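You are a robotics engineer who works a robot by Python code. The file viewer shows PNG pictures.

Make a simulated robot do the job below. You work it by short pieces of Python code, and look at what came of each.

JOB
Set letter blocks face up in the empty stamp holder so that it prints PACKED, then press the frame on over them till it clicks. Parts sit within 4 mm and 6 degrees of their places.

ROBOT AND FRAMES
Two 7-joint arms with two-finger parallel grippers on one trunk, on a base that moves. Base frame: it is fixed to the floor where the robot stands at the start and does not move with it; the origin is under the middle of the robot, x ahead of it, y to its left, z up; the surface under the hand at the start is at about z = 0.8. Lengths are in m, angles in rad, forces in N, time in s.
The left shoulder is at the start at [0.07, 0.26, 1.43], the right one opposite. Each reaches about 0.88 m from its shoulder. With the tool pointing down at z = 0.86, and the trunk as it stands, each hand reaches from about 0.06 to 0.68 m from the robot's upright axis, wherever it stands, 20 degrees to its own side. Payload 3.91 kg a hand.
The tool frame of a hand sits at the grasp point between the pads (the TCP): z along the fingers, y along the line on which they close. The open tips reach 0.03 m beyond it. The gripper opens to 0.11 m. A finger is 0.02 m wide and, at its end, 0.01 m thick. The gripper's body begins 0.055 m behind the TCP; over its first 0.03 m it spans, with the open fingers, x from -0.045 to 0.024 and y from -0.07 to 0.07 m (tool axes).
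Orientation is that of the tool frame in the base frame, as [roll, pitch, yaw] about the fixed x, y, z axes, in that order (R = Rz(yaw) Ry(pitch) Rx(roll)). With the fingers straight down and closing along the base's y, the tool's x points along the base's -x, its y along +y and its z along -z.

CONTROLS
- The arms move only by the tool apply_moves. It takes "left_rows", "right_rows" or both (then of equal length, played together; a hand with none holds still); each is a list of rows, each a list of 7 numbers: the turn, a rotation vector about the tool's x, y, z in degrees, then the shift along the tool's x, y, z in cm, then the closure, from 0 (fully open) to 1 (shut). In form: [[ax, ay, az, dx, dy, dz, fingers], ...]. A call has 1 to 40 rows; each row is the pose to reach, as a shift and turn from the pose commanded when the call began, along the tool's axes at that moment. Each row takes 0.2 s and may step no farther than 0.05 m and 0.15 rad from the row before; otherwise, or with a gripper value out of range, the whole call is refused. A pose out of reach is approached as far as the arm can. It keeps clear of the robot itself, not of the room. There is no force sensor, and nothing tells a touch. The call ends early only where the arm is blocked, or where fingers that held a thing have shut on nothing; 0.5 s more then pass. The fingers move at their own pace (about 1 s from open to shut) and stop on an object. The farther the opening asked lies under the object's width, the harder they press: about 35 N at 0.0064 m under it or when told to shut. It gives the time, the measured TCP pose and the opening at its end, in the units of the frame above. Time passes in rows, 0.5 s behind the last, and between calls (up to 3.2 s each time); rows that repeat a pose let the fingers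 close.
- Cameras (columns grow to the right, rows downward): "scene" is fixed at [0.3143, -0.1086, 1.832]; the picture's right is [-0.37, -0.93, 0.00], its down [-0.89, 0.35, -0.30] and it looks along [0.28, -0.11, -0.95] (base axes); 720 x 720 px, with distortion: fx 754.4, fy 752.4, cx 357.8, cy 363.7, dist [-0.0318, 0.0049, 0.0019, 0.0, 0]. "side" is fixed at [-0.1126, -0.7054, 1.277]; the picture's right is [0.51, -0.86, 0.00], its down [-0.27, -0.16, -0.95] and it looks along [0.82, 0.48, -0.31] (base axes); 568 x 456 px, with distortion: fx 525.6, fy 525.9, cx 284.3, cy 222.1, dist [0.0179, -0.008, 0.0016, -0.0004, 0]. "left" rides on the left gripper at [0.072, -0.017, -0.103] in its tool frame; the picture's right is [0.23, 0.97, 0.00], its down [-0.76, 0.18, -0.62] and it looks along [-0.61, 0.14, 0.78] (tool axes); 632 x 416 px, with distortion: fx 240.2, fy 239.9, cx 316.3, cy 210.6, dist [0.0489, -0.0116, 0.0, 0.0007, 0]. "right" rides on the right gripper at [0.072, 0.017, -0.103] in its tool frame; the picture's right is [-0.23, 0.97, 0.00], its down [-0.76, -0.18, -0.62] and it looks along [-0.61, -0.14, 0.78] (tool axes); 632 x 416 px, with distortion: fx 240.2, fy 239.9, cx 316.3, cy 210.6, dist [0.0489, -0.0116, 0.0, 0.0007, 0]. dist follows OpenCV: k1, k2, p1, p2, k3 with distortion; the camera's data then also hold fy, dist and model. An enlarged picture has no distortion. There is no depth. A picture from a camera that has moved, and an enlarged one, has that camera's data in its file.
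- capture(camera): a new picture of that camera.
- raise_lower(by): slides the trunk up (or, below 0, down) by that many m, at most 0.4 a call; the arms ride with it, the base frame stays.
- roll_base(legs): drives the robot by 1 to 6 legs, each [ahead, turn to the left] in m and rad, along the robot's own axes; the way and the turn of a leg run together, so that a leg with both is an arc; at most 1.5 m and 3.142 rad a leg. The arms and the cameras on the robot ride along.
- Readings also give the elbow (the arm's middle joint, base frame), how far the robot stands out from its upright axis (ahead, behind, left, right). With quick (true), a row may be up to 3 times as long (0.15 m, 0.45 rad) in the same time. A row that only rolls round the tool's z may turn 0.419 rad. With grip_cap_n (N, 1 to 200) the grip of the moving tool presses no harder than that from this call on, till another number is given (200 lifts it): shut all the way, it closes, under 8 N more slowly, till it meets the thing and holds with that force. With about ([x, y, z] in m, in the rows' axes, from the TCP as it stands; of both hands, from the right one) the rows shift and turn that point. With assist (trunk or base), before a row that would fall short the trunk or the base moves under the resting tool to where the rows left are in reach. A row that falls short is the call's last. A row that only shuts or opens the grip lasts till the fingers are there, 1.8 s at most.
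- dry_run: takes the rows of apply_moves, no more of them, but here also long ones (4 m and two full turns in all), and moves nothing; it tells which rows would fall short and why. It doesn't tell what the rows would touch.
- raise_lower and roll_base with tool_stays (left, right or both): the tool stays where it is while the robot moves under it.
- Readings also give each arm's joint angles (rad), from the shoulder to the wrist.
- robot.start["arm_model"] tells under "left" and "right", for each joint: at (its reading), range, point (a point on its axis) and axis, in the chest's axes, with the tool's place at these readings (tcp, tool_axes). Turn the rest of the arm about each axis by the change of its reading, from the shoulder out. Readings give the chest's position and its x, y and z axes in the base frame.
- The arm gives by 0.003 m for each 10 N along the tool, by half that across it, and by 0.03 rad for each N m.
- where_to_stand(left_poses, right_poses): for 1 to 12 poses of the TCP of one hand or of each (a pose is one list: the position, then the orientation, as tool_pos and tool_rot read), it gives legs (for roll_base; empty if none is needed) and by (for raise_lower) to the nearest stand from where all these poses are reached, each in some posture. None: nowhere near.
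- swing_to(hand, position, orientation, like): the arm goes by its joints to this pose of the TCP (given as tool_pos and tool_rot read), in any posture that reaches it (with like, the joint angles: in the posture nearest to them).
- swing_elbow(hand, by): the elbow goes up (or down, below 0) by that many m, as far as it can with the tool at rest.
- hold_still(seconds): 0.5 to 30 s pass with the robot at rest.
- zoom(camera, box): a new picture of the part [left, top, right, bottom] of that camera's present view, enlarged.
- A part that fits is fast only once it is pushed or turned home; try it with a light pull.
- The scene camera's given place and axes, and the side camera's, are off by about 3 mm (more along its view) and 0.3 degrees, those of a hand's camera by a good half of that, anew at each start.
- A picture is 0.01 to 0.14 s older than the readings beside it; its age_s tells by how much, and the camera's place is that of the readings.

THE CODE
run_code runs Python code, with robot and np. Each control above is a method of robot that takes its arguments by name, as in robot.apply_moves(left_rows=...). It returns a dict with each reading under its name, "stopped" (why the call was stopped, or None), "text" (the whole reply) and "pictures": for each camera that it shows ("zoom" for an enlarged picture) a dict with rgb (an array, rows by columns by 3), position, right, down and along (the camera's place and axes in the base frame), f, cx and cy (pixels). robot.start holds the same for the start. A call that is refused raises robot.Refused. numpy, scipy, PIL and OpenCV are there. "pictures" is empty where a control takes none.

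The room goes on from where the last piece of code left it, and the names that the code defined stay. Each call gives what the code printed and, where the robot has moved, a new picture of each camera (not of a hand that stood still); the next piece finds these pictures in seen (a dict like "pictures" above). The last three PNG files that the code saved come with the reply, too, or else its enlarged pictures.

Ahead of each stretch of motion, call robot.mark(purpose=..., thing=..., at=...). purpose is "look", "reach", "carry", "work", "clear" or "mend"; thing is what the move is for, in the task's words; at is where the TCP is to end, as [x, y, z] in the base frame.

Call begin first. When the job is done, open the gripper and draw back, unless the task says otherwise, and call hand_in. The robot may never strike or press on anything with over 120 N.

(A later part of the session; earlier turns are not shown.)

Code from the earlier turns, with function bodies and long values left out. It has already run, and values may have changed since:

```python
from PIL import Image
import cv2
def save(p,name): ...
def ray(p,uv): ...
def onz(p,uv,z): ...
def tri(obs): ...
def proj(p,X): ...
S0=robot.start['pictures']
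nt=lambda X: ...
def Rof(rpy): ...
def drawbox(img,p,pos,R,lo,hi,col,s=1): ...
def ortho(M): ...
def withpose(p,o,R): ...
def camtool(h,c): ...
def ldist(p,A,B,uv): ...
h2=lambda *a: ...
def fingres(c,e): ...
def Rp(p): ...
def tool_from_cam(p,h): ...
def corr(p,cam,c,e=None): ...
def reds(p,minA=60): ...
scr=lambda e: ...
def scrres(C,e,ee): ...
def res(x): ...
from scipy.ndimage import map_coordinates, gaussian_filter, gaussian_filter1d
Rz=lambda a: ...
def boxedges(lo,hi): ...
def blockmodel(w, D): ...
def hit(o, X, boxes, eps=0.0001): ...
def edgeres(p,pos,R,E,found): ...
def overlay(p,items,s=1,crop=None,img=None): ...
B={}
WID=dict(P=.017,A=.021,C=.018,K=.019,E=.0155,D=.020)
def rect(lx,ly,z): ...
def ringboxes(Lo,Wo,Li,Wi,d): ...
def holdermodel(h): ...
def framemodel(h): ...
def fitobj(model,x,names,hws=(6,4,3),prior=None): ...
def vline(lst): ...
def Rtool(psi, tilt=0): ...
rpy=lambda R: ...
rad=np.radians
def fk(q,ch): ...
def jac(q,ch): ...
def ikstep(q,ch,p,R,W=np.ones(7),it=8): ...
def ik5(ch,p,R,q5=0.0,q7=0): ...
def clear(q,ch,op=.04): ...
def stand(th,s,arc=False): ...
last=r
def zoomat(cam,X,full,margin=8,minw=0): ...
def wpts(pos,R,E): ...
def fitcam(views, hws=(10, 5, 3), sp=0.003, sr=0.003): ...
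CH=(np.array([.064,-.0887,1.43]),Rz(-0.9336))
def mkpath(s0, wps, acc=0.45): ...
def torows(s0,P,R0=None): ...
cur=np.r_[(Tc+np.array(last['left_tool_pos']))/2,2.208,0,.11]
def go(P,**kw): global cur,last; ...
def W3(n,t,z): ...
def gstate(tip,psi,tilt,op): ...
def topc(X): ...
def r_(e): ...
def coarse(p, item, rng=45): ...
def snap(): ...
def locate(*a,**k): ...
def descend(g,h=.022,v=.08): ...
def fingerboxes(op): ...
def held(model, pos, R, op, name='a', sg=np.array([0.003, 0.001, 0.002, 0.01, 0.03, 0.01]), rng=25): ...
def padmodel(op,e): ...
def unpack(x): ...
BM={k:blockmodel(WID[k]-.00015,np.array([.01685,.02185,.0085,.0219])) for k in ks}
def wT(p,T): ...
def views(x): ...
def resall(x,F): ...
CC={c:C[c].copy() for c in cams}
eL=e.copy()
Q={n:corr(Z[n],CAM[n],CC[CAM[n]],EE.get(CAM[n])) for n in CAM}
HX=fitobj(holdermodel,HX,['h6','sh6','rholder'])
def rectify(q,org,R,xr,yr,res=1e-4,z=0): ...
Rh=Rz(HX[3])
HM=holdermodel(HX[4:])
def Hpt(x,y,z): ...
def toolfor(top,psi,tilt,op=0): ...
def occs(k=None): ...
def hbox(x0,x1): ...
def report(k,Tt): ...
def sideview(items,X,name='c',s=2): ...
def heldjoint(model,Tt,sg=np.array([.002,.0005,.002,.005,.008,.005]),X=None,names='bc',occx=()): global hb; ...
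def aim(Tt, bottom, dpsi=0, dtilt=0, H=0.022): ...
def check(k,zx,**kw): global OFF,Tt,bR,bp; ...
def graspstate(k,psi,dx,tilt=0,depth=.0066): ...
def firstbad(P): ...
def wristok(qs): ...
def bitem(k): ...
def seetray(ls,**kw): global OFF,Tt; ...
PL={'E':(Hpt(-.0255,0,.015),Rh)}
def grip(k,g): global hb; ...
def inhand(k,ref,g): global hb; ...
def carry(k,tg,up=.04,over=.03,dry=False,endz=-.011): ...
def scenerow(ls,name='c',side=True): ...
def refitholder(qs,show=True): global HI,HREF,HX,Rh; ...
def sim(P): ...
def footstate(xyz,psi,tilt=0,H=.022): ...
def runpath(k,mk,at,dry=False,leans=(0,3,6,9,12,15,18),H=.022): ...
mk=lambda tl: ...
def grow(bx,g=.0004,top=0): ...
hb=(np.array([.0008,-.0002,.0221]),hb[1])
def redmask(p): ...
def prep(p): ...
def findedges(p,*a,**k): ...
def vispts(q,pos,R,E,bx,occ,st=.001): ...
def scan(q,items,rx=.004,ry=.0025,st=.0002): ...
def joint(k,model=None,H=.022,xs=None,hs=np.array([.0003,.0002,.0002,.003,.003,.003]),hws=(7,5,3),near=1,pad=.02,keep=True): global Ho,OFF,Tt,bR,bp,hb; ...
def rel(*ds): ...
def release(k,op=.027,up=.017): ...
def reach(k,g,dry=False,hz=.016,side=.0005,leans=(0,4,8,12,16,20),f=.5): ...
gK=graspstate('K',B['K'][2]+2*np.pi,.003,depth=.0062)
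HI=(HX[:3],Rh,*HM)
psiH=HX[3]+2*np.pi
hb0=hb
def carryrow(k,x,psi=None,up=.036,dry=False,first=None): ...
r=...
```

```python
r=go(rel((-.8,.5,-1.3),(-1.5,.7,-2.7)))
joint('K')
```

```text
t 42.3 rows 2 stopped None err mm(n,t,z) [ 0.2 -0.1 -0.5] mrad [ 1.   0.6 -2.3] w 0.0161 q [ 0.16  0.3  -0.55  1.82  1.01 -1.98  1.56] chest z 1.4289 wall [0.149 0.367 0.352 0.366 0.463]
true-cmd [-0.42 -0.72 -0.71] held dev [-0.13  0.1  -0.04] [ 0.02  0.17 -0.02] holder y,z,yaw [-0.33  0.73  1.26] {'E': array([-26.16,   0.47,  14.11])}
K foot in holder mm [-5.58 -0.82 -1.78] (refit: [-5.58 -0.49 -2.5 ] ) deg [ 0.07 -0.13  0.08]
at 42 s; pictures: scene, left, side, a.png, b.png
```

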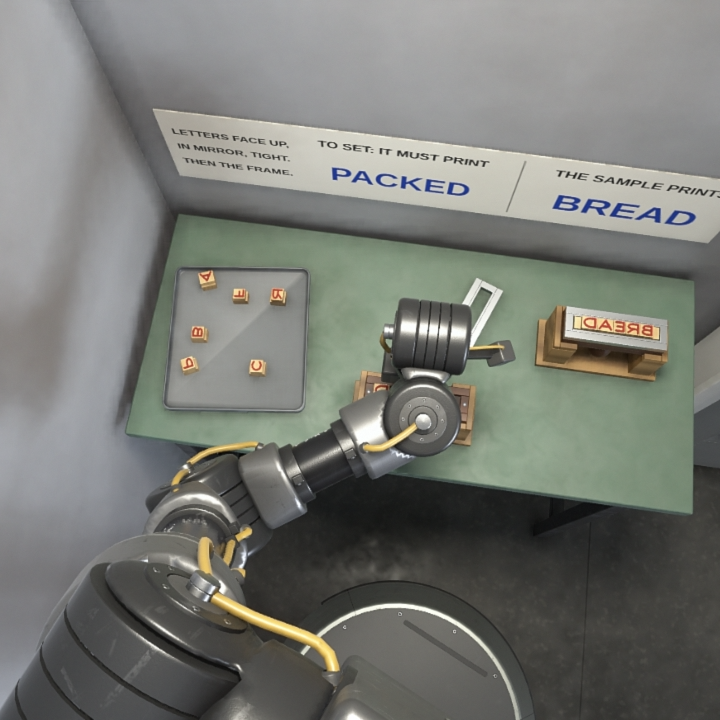

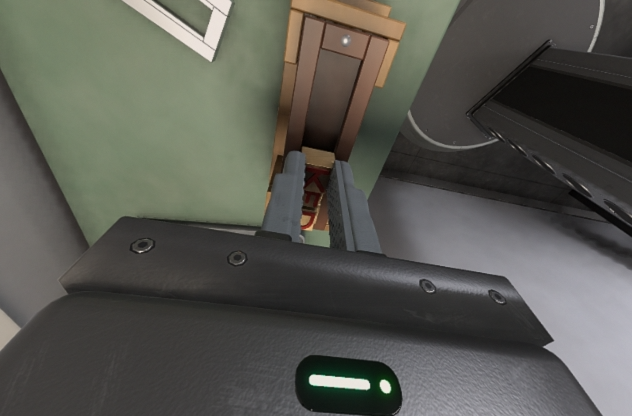

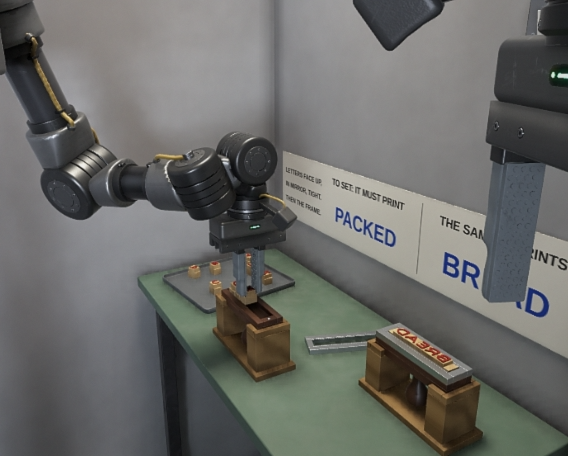

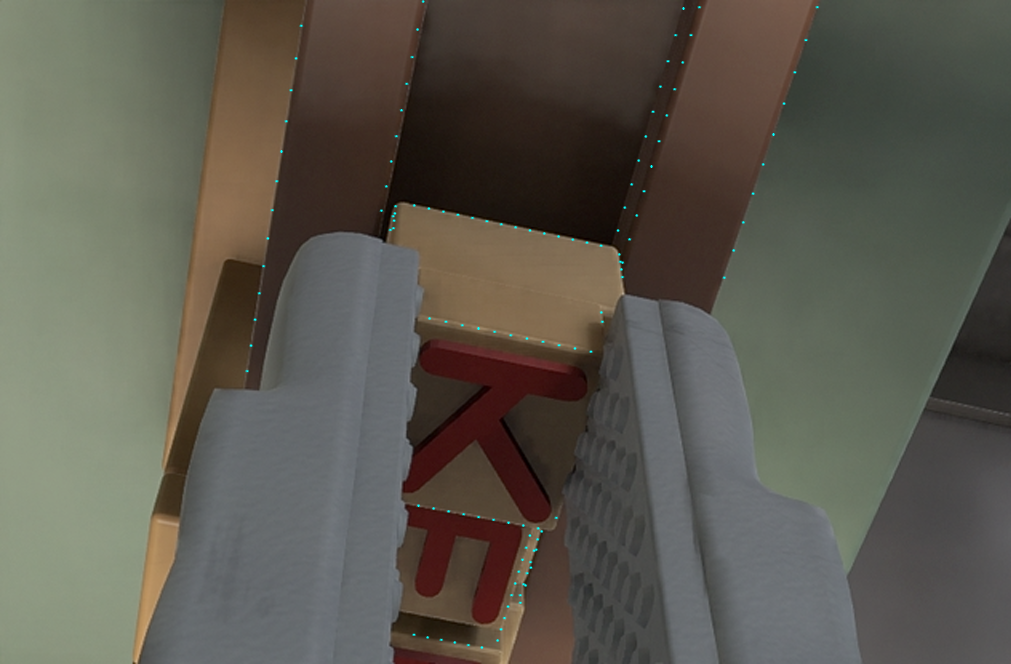

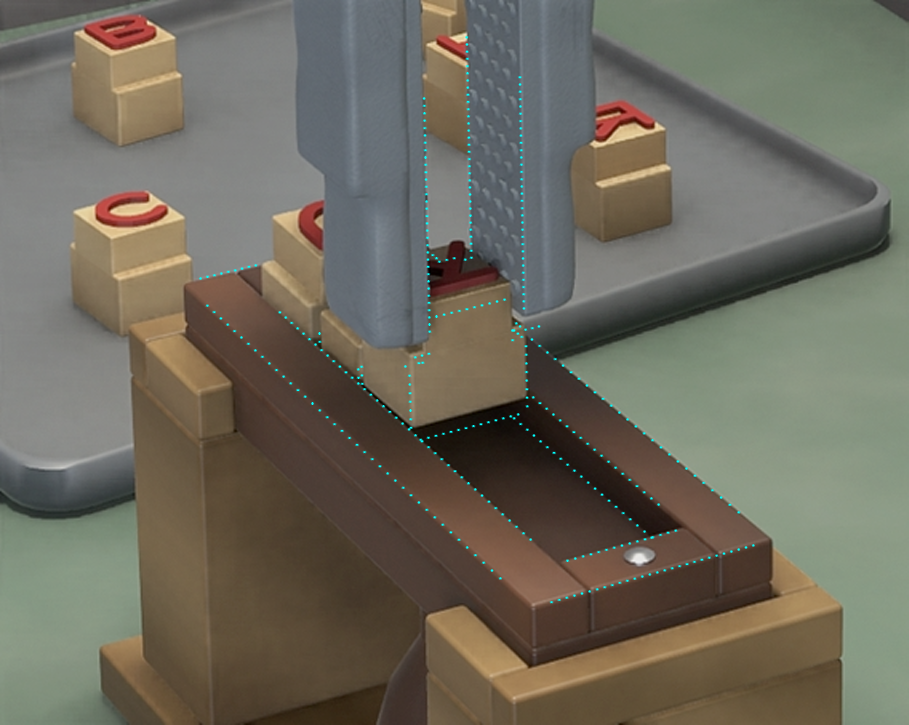

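```python
_joint=joint
def joint(k,model=None,**kw):
    model_=BM[k] if model is None else model
    snap(); Tr=tool_from_cam(last['pictures']['left'],'left'); rd=np.array(last['left_tool_pos']); T0=((Tr[0]+rd)/2,Tr[1]); op=last['left_gripper_width']
    hw_=(T0[0]+T0[1]@hb0[0],T0[1]@hb0[1]); q=prep(corr(zoomat('side',wpts(*hw_,model_[0]),corr(S0['side'],'side',CC['side'])),'side',CC['side']))
    st_=[(HX[:3],Rh,HM[1])]+[(*PL[j],BM[j][1]) for j in PL]
    A=np.r_[vispts(q,*hw_,*model_,st_+[(*T0,fingerboxes(op+.0014))]),vispts(q,*T0,*padmodel(op,eL),st_+[(*hw_,model_[1])])]
    im=gaussian_filter(q['rgb'].astype(float),(1,1,0)); gx=np.gradient(im,axis=1);gy=np.gradient(im,axis=0); H_,W_=im.shape[:2]; best=(-1,None)
    for dy in np.arange(-.003,.003,.0003):
        for dz in np.arange(-.005,.005,.0003):
            u=np.round(proj(q,A[:,:3]+Rh@[0,dy,dz])).astype(int); ok=(u[:,0]>=0)&(u[:,0]<W_)&(u[:,1]>=0)&(u[:,1]<H_); x,y=u[ok].T
            g=np.minimum(np.linalg.norm(gx[y,x]*A[ok,3:4]+gy[y,x]*A[ok,4:],axis=1),20).mean()
            if g>best[0]: best=(g,dz)
    print('z search',round(best[1]*1000,1)); last['left_tool_pos']=list(rd+[0,0,2*best[1]])
    try: _joint(k,model=model,**kw)
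    finally: last['left_tool_pos']=list(rd)
joint('K')
```

```text
z search 1.6
true-cmd [0.02 0.19 1.29] held dev [-0.08  0.07 -0.26] [ 0.02  0.21 -0.03] holder y,z,yaw [-0.27  0.73 -0.02] {'E': array([-26.03,   0.38,  14.09])}
K foot in holder mm [-6.46 -0.39  0.45] (refit: [-6.46 -0.11 -0.27] ) deg [ 0.04 -0.12  0.15]
at 42 s; pictures: a.png, b.png
```

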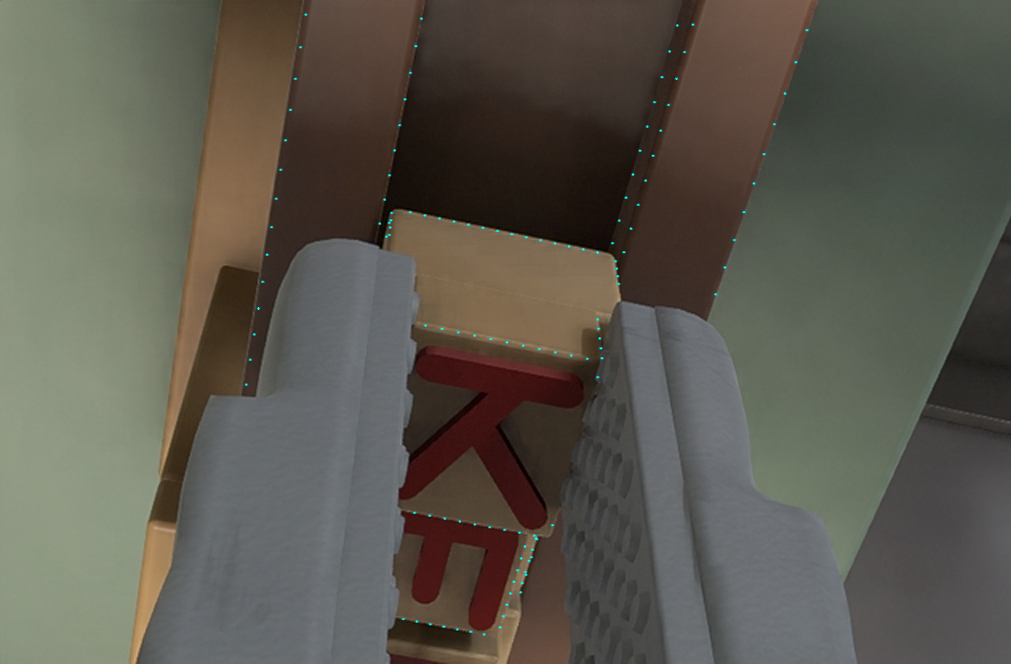

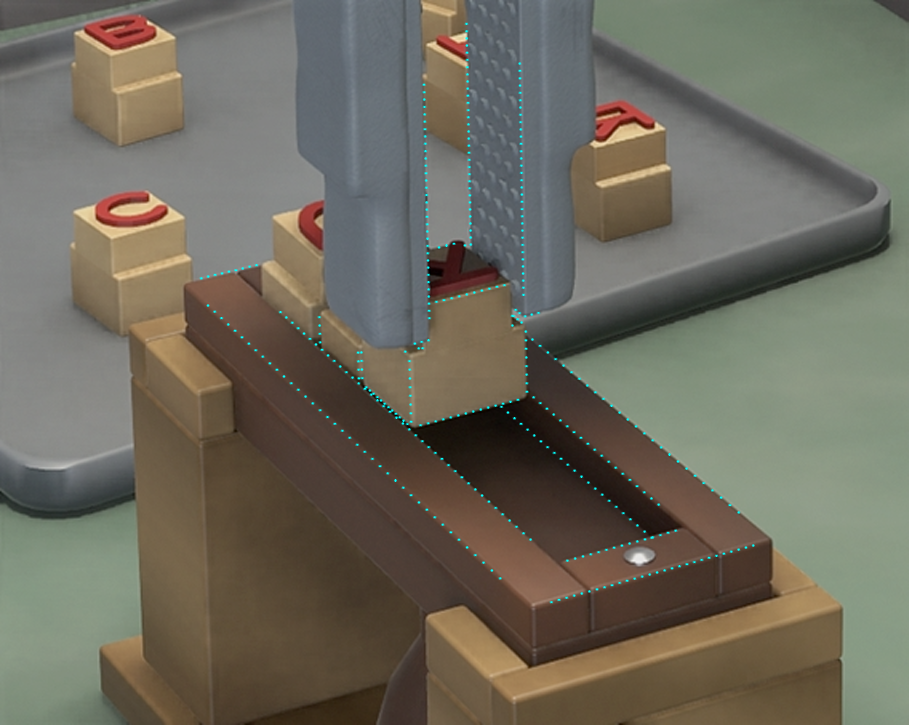

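```python
r=go(rel((0,0,-1.8),(-.4,0,-4.5),(-1.5,0,-6.3),(-3.1,0,-6.6),(-4.4,0,-6.7)))
PL['E']=(Hpt(-.0284,.0001,.0148),Rh)
joint('K',near=2)
```

```text
t 43.5 rows 5 stopped None err mm(n,t,z) [-0.9  1.7 -0.3] mrad [-1.  -0.6 -2.3] w 0.0161 q [ 0.14  0.3  -0.53  1.81  1.02 -1.96  1.53] chest z 1.4289 wall [0.149 0.363 0.346 0.36  0.458]
z search 1.3
true-cmd [-0.54  0.31  1.65] held dev [-0.1   0.09 -0.21] [ 0.01  0.21 -0.03] holder y,z,yaw [-0.54  0.63 -0.37] {'E': array([-28.56,   0.45,  14.21]), 'D': array([-46.59,  -0.24,  14.18])}
K foot in holder mm [-10.92  -0.9   -5.94] (refit: [-10.92  -0.37  -6.57] ) deg [ 0.1  -0.22  0.11]
at 44 s; pictures: scene, left, side, a.png, b.png
```

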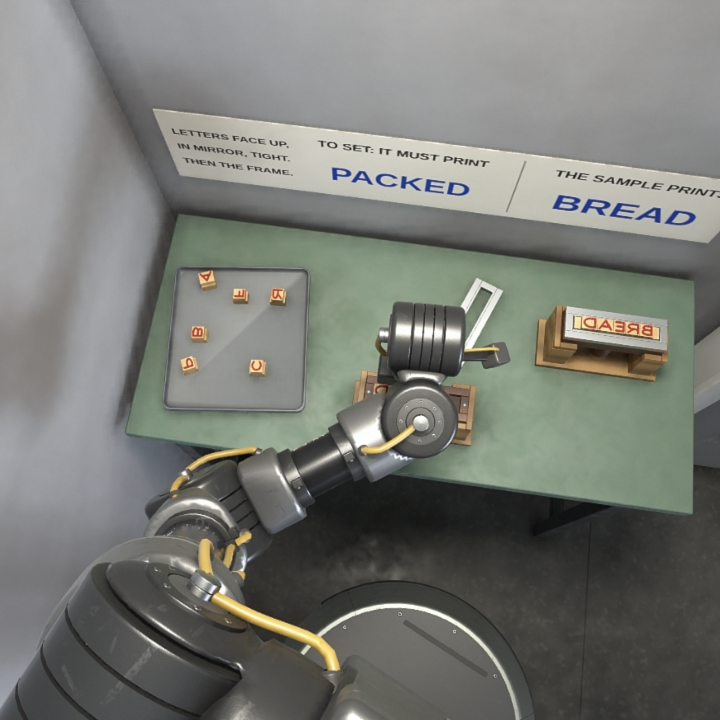

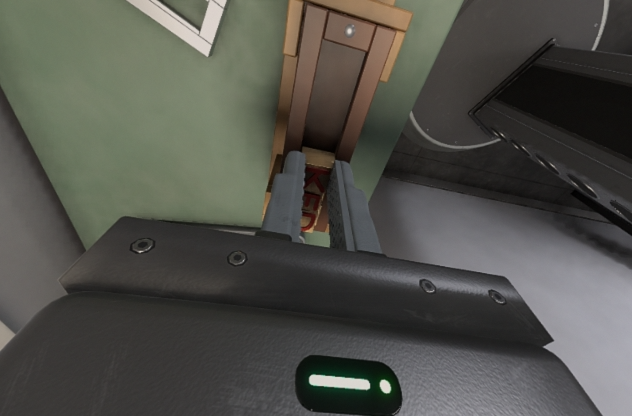

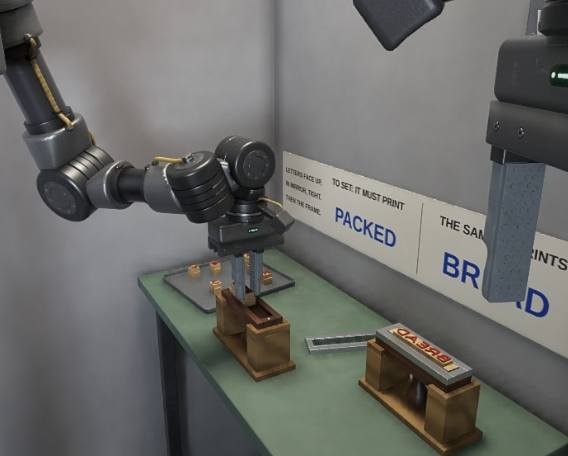

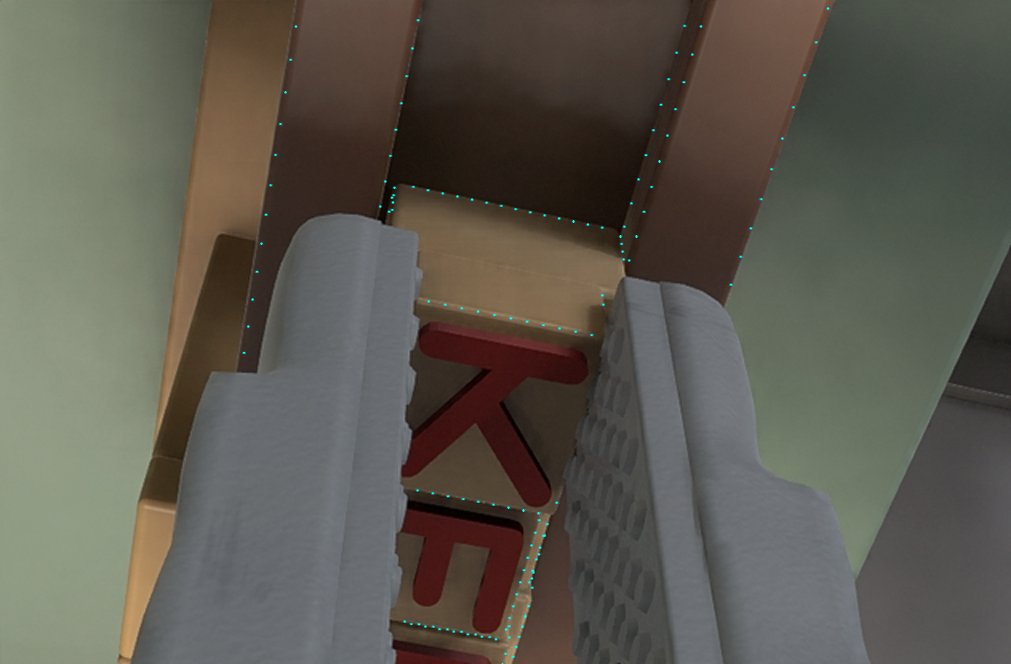

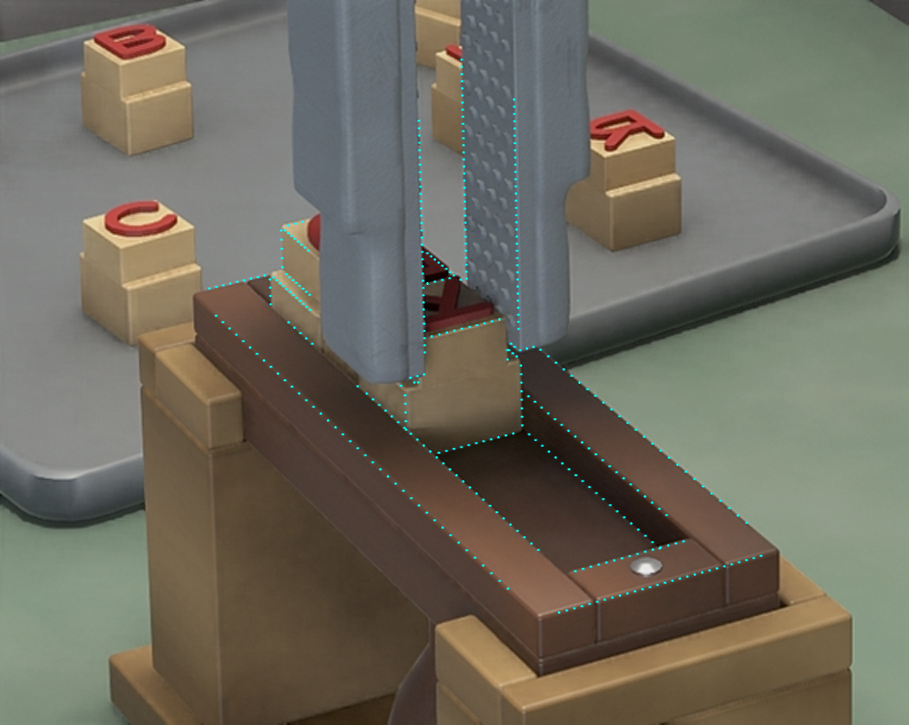

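```python
def release(k,op=.027,up=.017,pre=None):
    c=cur.copy() if pre is None else rel(pre)[0]
    o=c.copy();o[5]=op; u=o.copy();u[2]+=up; P=np.r_[[o],mkpath(o,[(u,.12,0)])]
    if pre is not None: P=np.r_[[c],P]
    d=robot.dry_run(left_rows=torows(cur,P))['text']
    if 'every' not in d: print(d); return
    robot.mark(purpose='clear',thing='letter block '+k,at=[float(v) for v in u[:3]])
    return go(P)
PL['K']=(Hpt(-.011,-.0005,.0148),Rh)
r=release('K',pre=(0,.2,-.8),up=.014)
gC=graspstate('C',B['C'][2],.003,depth=.0066)
if r: r=reach('C',gC)
if r: seetray('C'); qs_=scenerow('DEK')
```

```text
t 45.1 rows 5 stopped None err mm(n,t,z) [ 1.1 -0.2  0.1] mrad [ 1.  -0.6 -2.3] w 0.0272 q [ 0.16  0.32 -0.55  1.84  1.   -2.    1.57] chest z 1.4289 wall [0.143 0.362 0.348 0.362 0.459]
16 lean 20 False every row is in reach q [ 0.02  0.07  0.49  1.62  0.5  -1.68 -0.47] wall [0.062 0.179 0.121 0.124 0.19 ] 0.184
[[ 0.87  0.82  0.78  0.73  0.69  0.66  0.65  0.66  0.67  0.65  0.61  0.57  0.53  0.5   0.5   0.5 ]
 [-1.98 -1.98 -1.98 -1.97 -1.94 -1.89 -1.83 -1.76 -1.72 -1.72 -1.75 -1.77 -1.78 -1.75 -1.7  -1.68]
 [ 1.6   1.58  1.52  1.45  1.38  1.3   1.15  0.9   0.56  0.24 -0.02 -0.22 -0.35 -0.44 -0.46 -0.47]]
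at 45 s; pictures: scene, left, side
```

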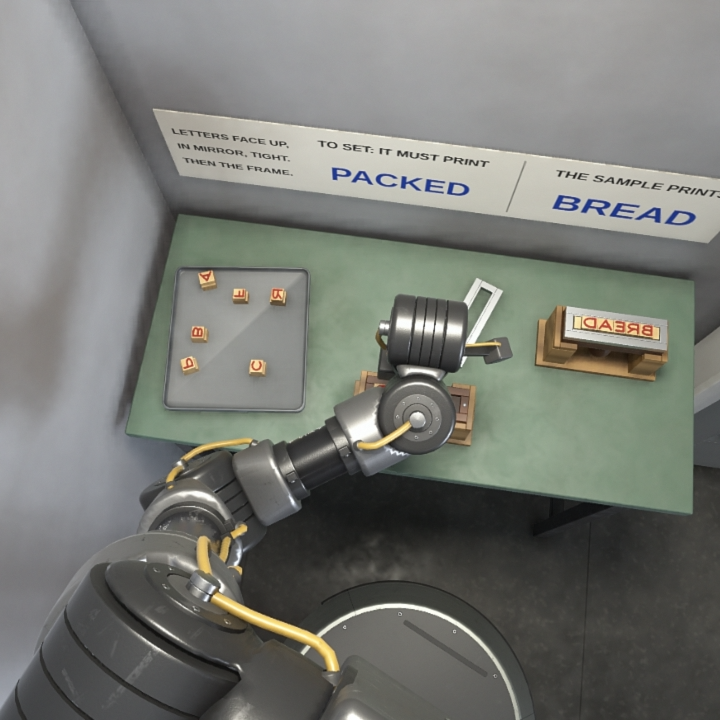

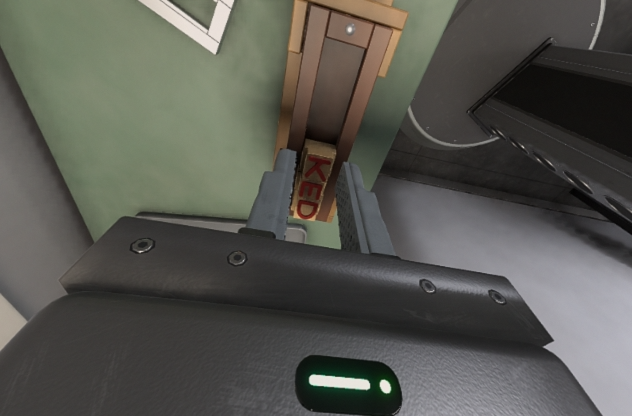

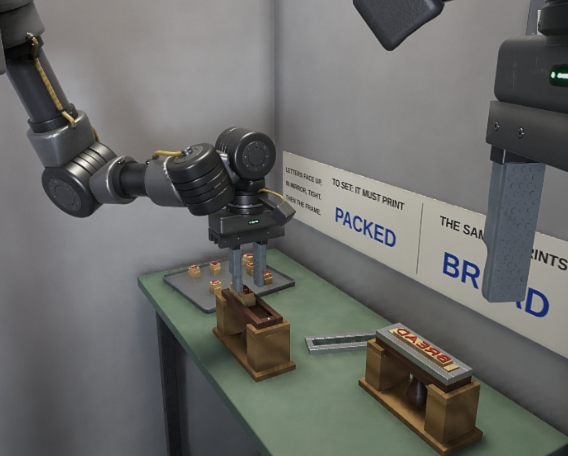

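```python
def reach(k,g,dry=False,hz=.016,side=.0005,leans=(0,2,4,6,9,12),f=.35,bz=.016,bside=0):
    h=g.copy();h[2]+=hz; h[:3]-=W3(0,side,0)
    for tl in leans:
        b=h.copy();b[2]+=bz; b[:3]-=W3(0,bside,0); b[4]+=rad(tl)*.5
        x0=(Rh.T@(cur[:3]-HX[:3]))[0];x1=(Rh.T@(b[:3]-HX[:3]))[0]; u=(-.115-x0)/(x1-x0)
        m=cur+(b-cur)*f; m[:2]=(cur+(b-cur)*u)[:2]; m[2]=cur[2]; m[4]=cur[4]+(h[4]-cur[4])*f+rad(tl)*.7; m[5]=g[5]
        P=mkpath(cur,[(m,.24,.04),(b,.24,.02,bz*.5),(h,.08,0)]); P[1:,5]=g[5]; qs=sim(P); ok=wristok(qs[1:])
        if ok: break
    cl=np.min([clear(q,CH)['side'] for q in qs],0); cb=np.min([clear(q,CH)['back'] for q in qs])
    d=robot.dry_run(left_rows=torows(cur,P))['text']; print(len(P),'lean',tl,ok,d,'q',qs[-1].round(2),'wall',cl,cb)
    if dry or not ok or 'every' not in d or cl.min()<.012: print(qs[:,4:].T.round(2)); return
    robot.mark(purpose='reach',thing='letter block '+k,at=[float(v) for v in g[:3]]); return go(P)
r=reach('C',gC)
if r: seetray('C'); qs_=scenerow('DEK')
```

```text
15 lean 12 False every row is in reach q [ 0.02  0.07  0.49  1.62  0.51 -1.69 -0.48] wall [0.094 0.184 0.121 0.124 0.19 ] 0.184
[[ 0.87  0.86  0.83  0.8   0.79  0.78  0.77  0.75  0.71  0.66  0.6   0.54  0.51  0.51  0.51]
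 [-1.98 -1.98 -1.98 -1.96 -1.92 -1.87 -1.82 -1.77 -1.73 -1.69 -1.66 -1.65 -1.66 -1.68 -1.69]
 [ 1.59  1.51  1.38  1.24  1.06  0.84  0.61  0.36  0.12 -0.11 -0.31 -0.44 -0.49 -0.48 -0.48]]
at 45 s; pictures: scene, side
```

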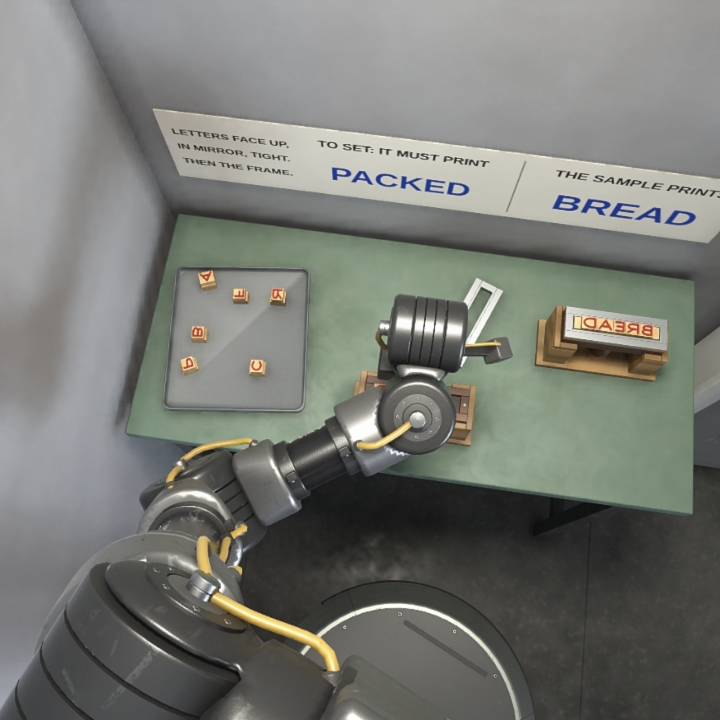

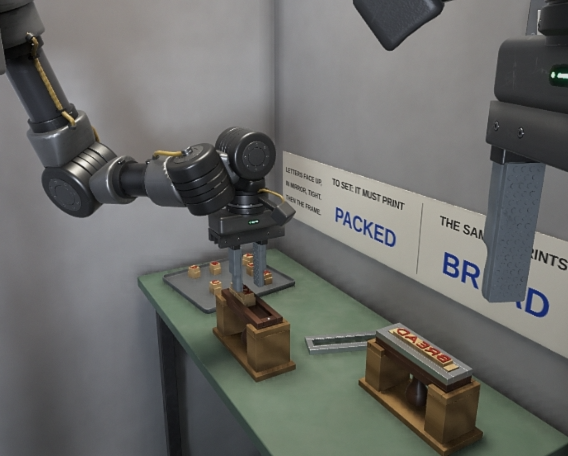

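```python
def wristok(qs):
    qq=np.array([np.interp(np.linspace(0,len(qs)-1,4*len(qs)),np.arange(len(qs)),qs[:,j]) for j in range(7)]).T
    return bool((qq[:,5]>-1.73-.5*(qq[:,6]+.25)**2).all() and qq[:,5].min()>-1.995)
r=reach('C',gC)
if r: seetray('C'); qs_=scenerow('DEK')
```

```text
15 lean 9 True every row is in reach q [ 0.02  0.08  0.48  1.62  0.53 -1.69 -0.49] wall [0.101 0.184 0.121 0.124 0.19 ] 0.184
t 48.5 rows 15 stopped None err mm(n,t,z) [ 0.5  2.3 -0.2] mrad [-2.8  1.7 -1.7] w 0.0339 q [ 0.02  0.09  0.45  1.61  0.63 -1.69 -0.57] chest z 1.4289 wall [0.177 0.188 0.12  0.123 0.189]
shift [array([ 7, 11])] true-cmd mm [-0.09  1.09 -1.05] mrad [-2.4  2.4 -5.3] true-camread [ 0.01  0.31 -0.8 ] res 0.52
D [-46.94  -0.85  14.99] span -56.94 -36.94 yaw 0.2
E [-28.57  -0.44  16.1 ] span -36.57 -20.57 yaw -0.0
K [-11.17  -0.82  14.86] span -20.67 -1.67 yaw 0.3
at 49 s; pictures: scene, left, side, a.png, c.png
```

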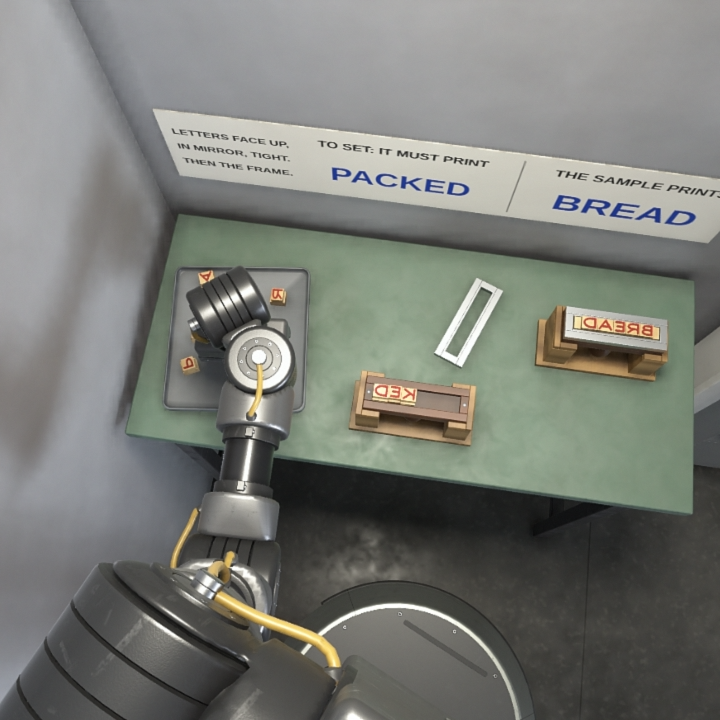

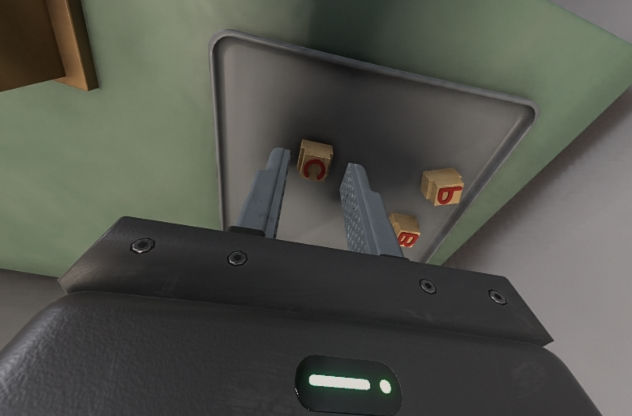

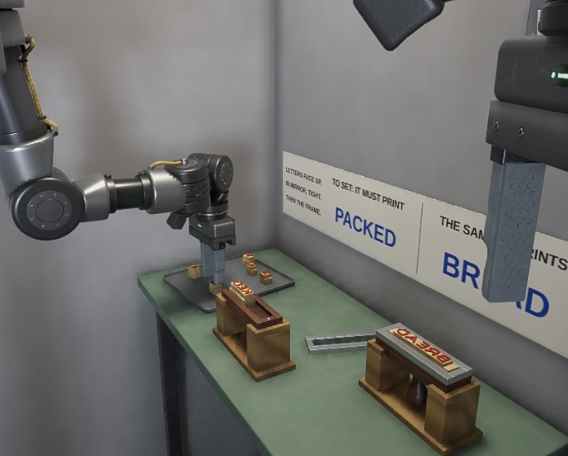

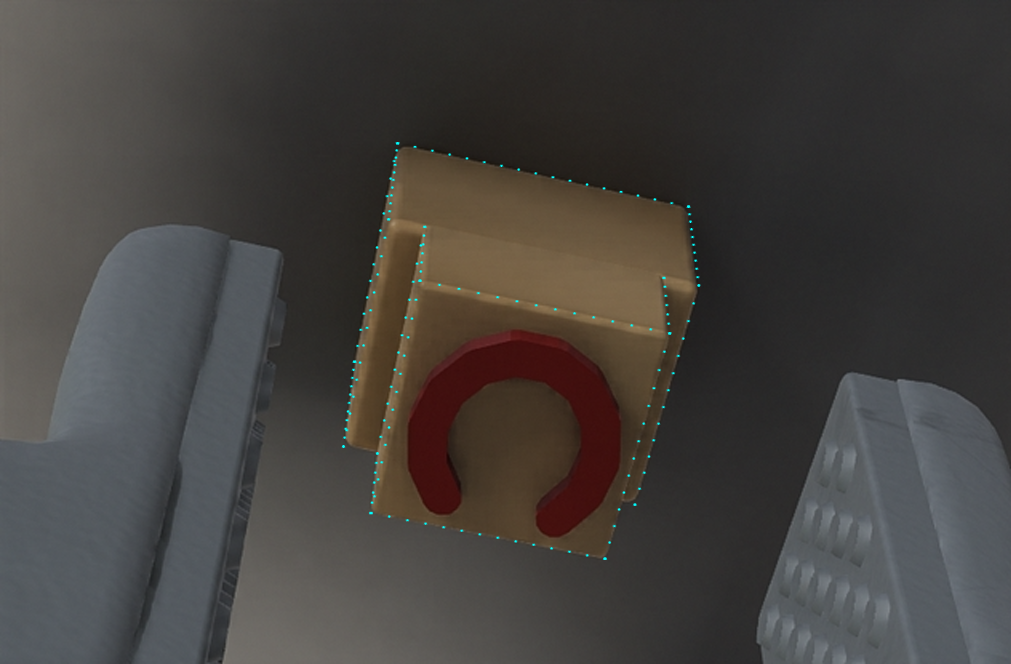

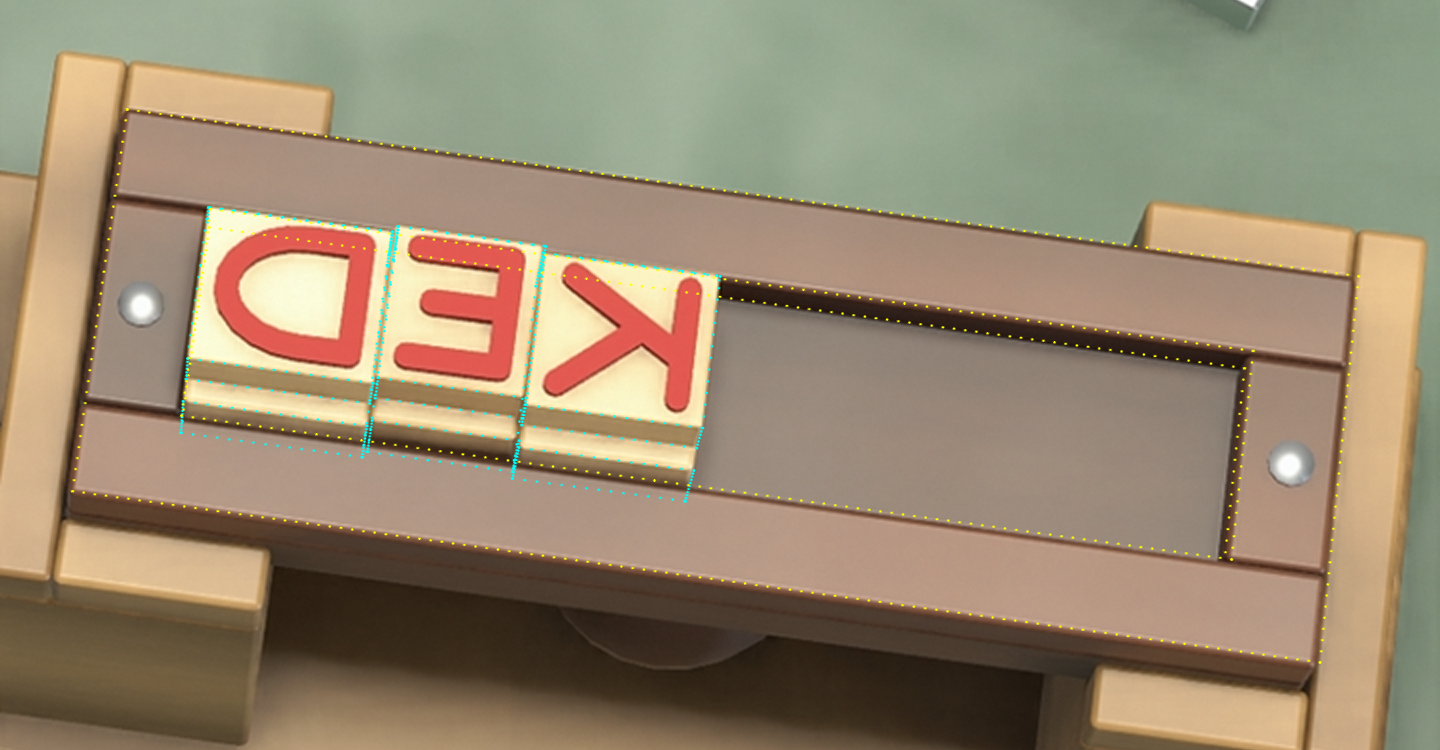

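```python
Image.fromarray(cv2.resize(qs_[1]['rgb'][40:300,120:420],None,fx=3.5,fy=3.5,interpolation=cv2.INTER_CUBIC)).save('a.png')
def studs(q,z=.0006):
    out=[]
    for x in(-.0625,.0625):
        im=rectify(q,Hpt(x,0,0),Rh,(-.004,.004),(-.004,.004),res=5e-5,z=z).astype(float); v=im[...,2]-im[...,0]*.85
        bg=np.median(np.r_[v[:8].ravel(),v[-8:].ravel()]); fg=np.median(v[45:115,45:115]); m=(gaussian_filter(v,1.5)>(bg+fg)/2).astype(np.uint8)
        n,l,s_,c=cv2.connectedComponentsWithStats(m); i=1+np.argmax(s_[1:,4]); out.append(Hpt(x-.004+c[i][0]*5e-5,.004-c[i][1]*5e-5,0))
    return np.array(out)
def refitholder(q):
    global Rh,HI,psiH
    a,b=studs(q); c=(a+b)/2; yw=np.arctan2(*(b-a)[[1,0]]); print('holder by studs: moved',(Rh.T@(c-HX[:3])*1000).round(2),np.degrees(yw-HX[3]).round(2),'len',np.linalg.norm(b-a))
    return c,yw
refitholder(Q['h6']); c,yw=refitholder(qs_[0])
Image.fromarray(np.vstack([rectify(qs_[0],c,Rz(yw),(-.075,.075),(-.025,.025),z=z) for z in(0.0003,.0149)])).save('b.png')
```

```text
holder by studs: moved [-0.35  0.39  0.  ] -0.11 len 0.12507795793861592
holder by studs: moved [-0.4  -0.19  0.  ] -0.13 len 0.12517850199331473
at 49 s; pictures: a.png, b.png
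```

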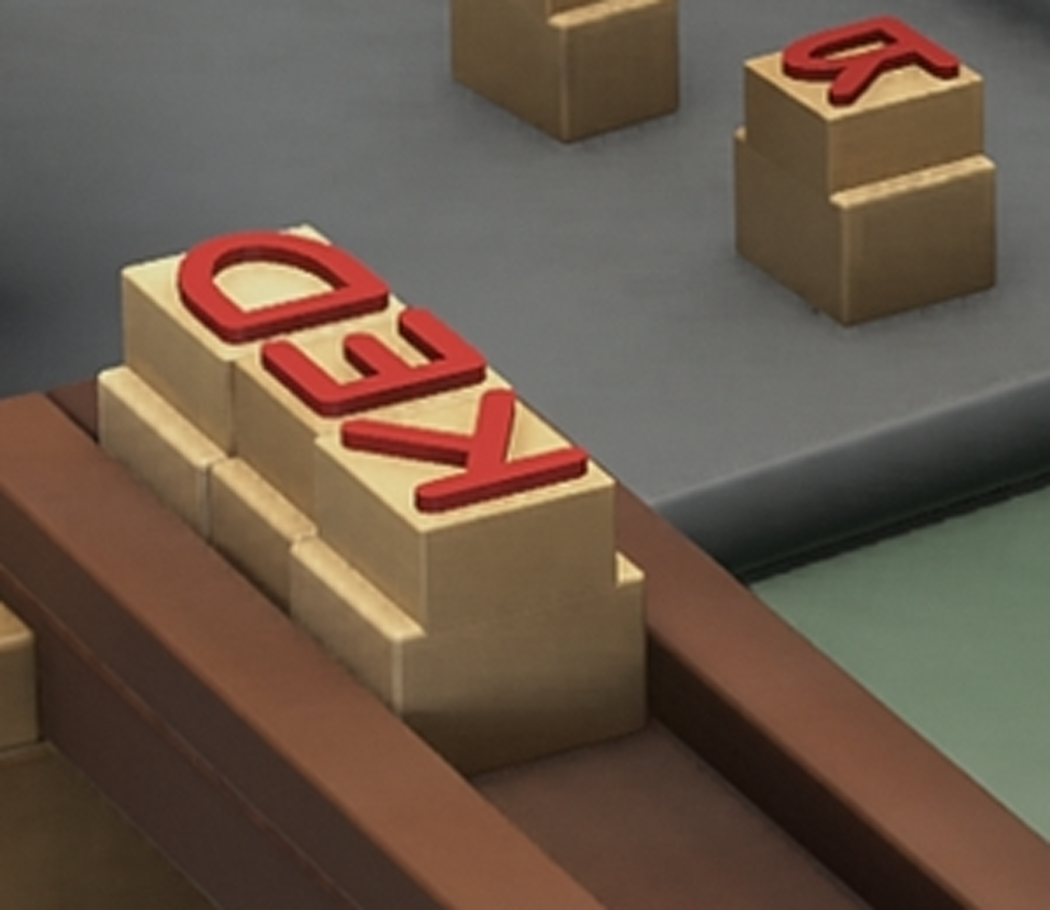

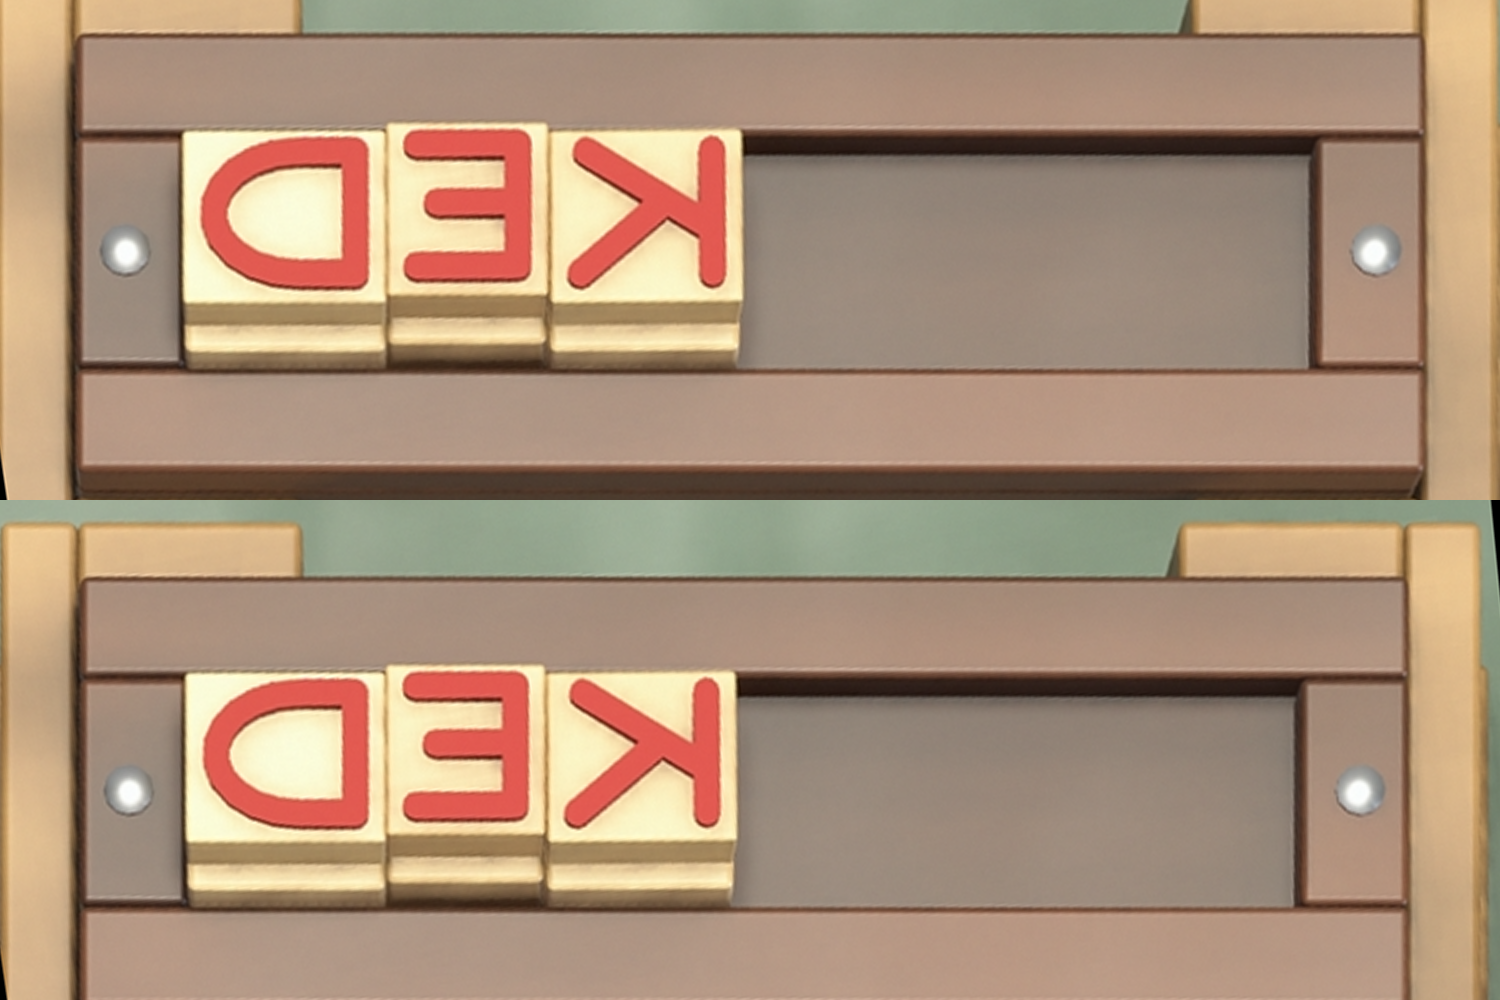

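```python
def setholder(c,yw):
    global Rh,HI,psiH
    HX[:2]=c[:2];HX[3]=yw;Rh=Rz(yw);HI=(HX[:3],Rh,*HM);psiH=yw+2*np.pi
setholder(c,yw)
for k,(x,y) in dict(D=(-46.4,-.6),E=(-28.4,.15),K=(-10.8,-.55)).items(): PL[k]=(Hpt(x/1e3,y/1e3,.0149),Rh)
r=grip('C',gC); inhand('C','P',gC); hb0=hb
OFFH=W3(.0003,-.0003,.0018)
def carryrow(k,x,psi=None,up=.02,dry=False,fm=.62,zm=-.025,x2=.002):
    psi=psiH+.003 if psi is None else psi
    dpsi=psi-cur[3]; a=cur.copy();a[2]+=up; f0=Rh.T@(cur[:3]-HX[:3])
    mk=lambda tl:mkpath(cur,[(a,.16,.008,.02),(footstate(((f0[0]-.085)/2,(f0[1]+.05)/2,zm),cur[3]+fm*dpsi,tl+cur[4]/2),.24,.025),(footstate((-.085,.052,.009),cur[3]+.9*dpsi,tl*.3),.24,.03),
        (footstate((x+x2+.002,.044,.011),psi),.24,.025,.018),(footstate((x+x2,0,.011),psi),.1,.01,.004),(footstate((x,0,.0025),psi),.04,0)])
    return runpath('letter block '+k,mk,footstate((x-.003,0,-.007),psi)[:3],dry=dry)
if .014<last['left_gripper_width']<.018:
    r=carryrow('C',.0105)
    if r: joint('C')
```

```text
t 51.0 rows 4 stopped None err mm(n,t,z) [0.  0.4 0.5] mrad [5.6 0.6 0.3] w 0.0163 q [ 0.04  0.06  0.48  1.56  0.62 -1.64 -0.59] chest z 1.4289 wall [0.185 0.192 0.121 0.124 0.19 ]
shift [array([-7,  7])] true-cmd mm [-1.07  0.61  0.62] mrad [ 2.9  1.2 -1.3] true-camread [ 0.31 -0.75  0.49] res 0.78
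from world [-4.0396  0.3139 25.0691]
held: shift [-3 -1] dev mm [ 0.13 -0.24 -0.02] deg [ 0.01 -0.1  -0.02] pos [-3.9  -0.04 25.05] res 0.18
foot [[-223, 33, -74], [-218, 34, -61], [-208, 35, -55], [-198, 36, -49], [-187, 38, -44], [-177, 38, -38], [-167, 39, -32], [-154, 40, -25], [-137, 42, -17], [-115, 46, -6], [-89, 50, 5], [-45, 49, 10], [-7, 46, 11], [13, 31, 11], [13, 11, 11], [12, 0, 7], [10, 0, 2]]
17 lean 9 True every row is in reach q [ 0.16  0.26 -0.51  1.81  0.89 -1.96  1.64] wall [0.102 0.191 0.122 0.125 0.191] 0.159
t 54.8 rows 17 stopped None err mm(n,t,z) [-0.8 -2.  -1. ] mrad [5.  1.6 0.9] w 0.0161 q [ 0.21  0.3  -0.64  1.78  1.07 -1.99  1.57] chest z 1.4295 wall [0.158 0.386 0.373 0.385 0.483]
z search 0.4
true-cmd [-0.94 -3.04 -0.01] held dev [-0.04  0.07 -0.22] [-0.01  0.2   0.02] holder y,z,yaw [-0.2   0.46  1.28] {'K': array([-10.74,  -0.32,  14.46])}
C foot in holder mm [13.01 -1.42  0.94] (refit: [13.01 -1.24  0.47] ) deg [-0.14  0.28 -0.02]
at 55 s; pictures: scene, left, side, a.png, b.png
```

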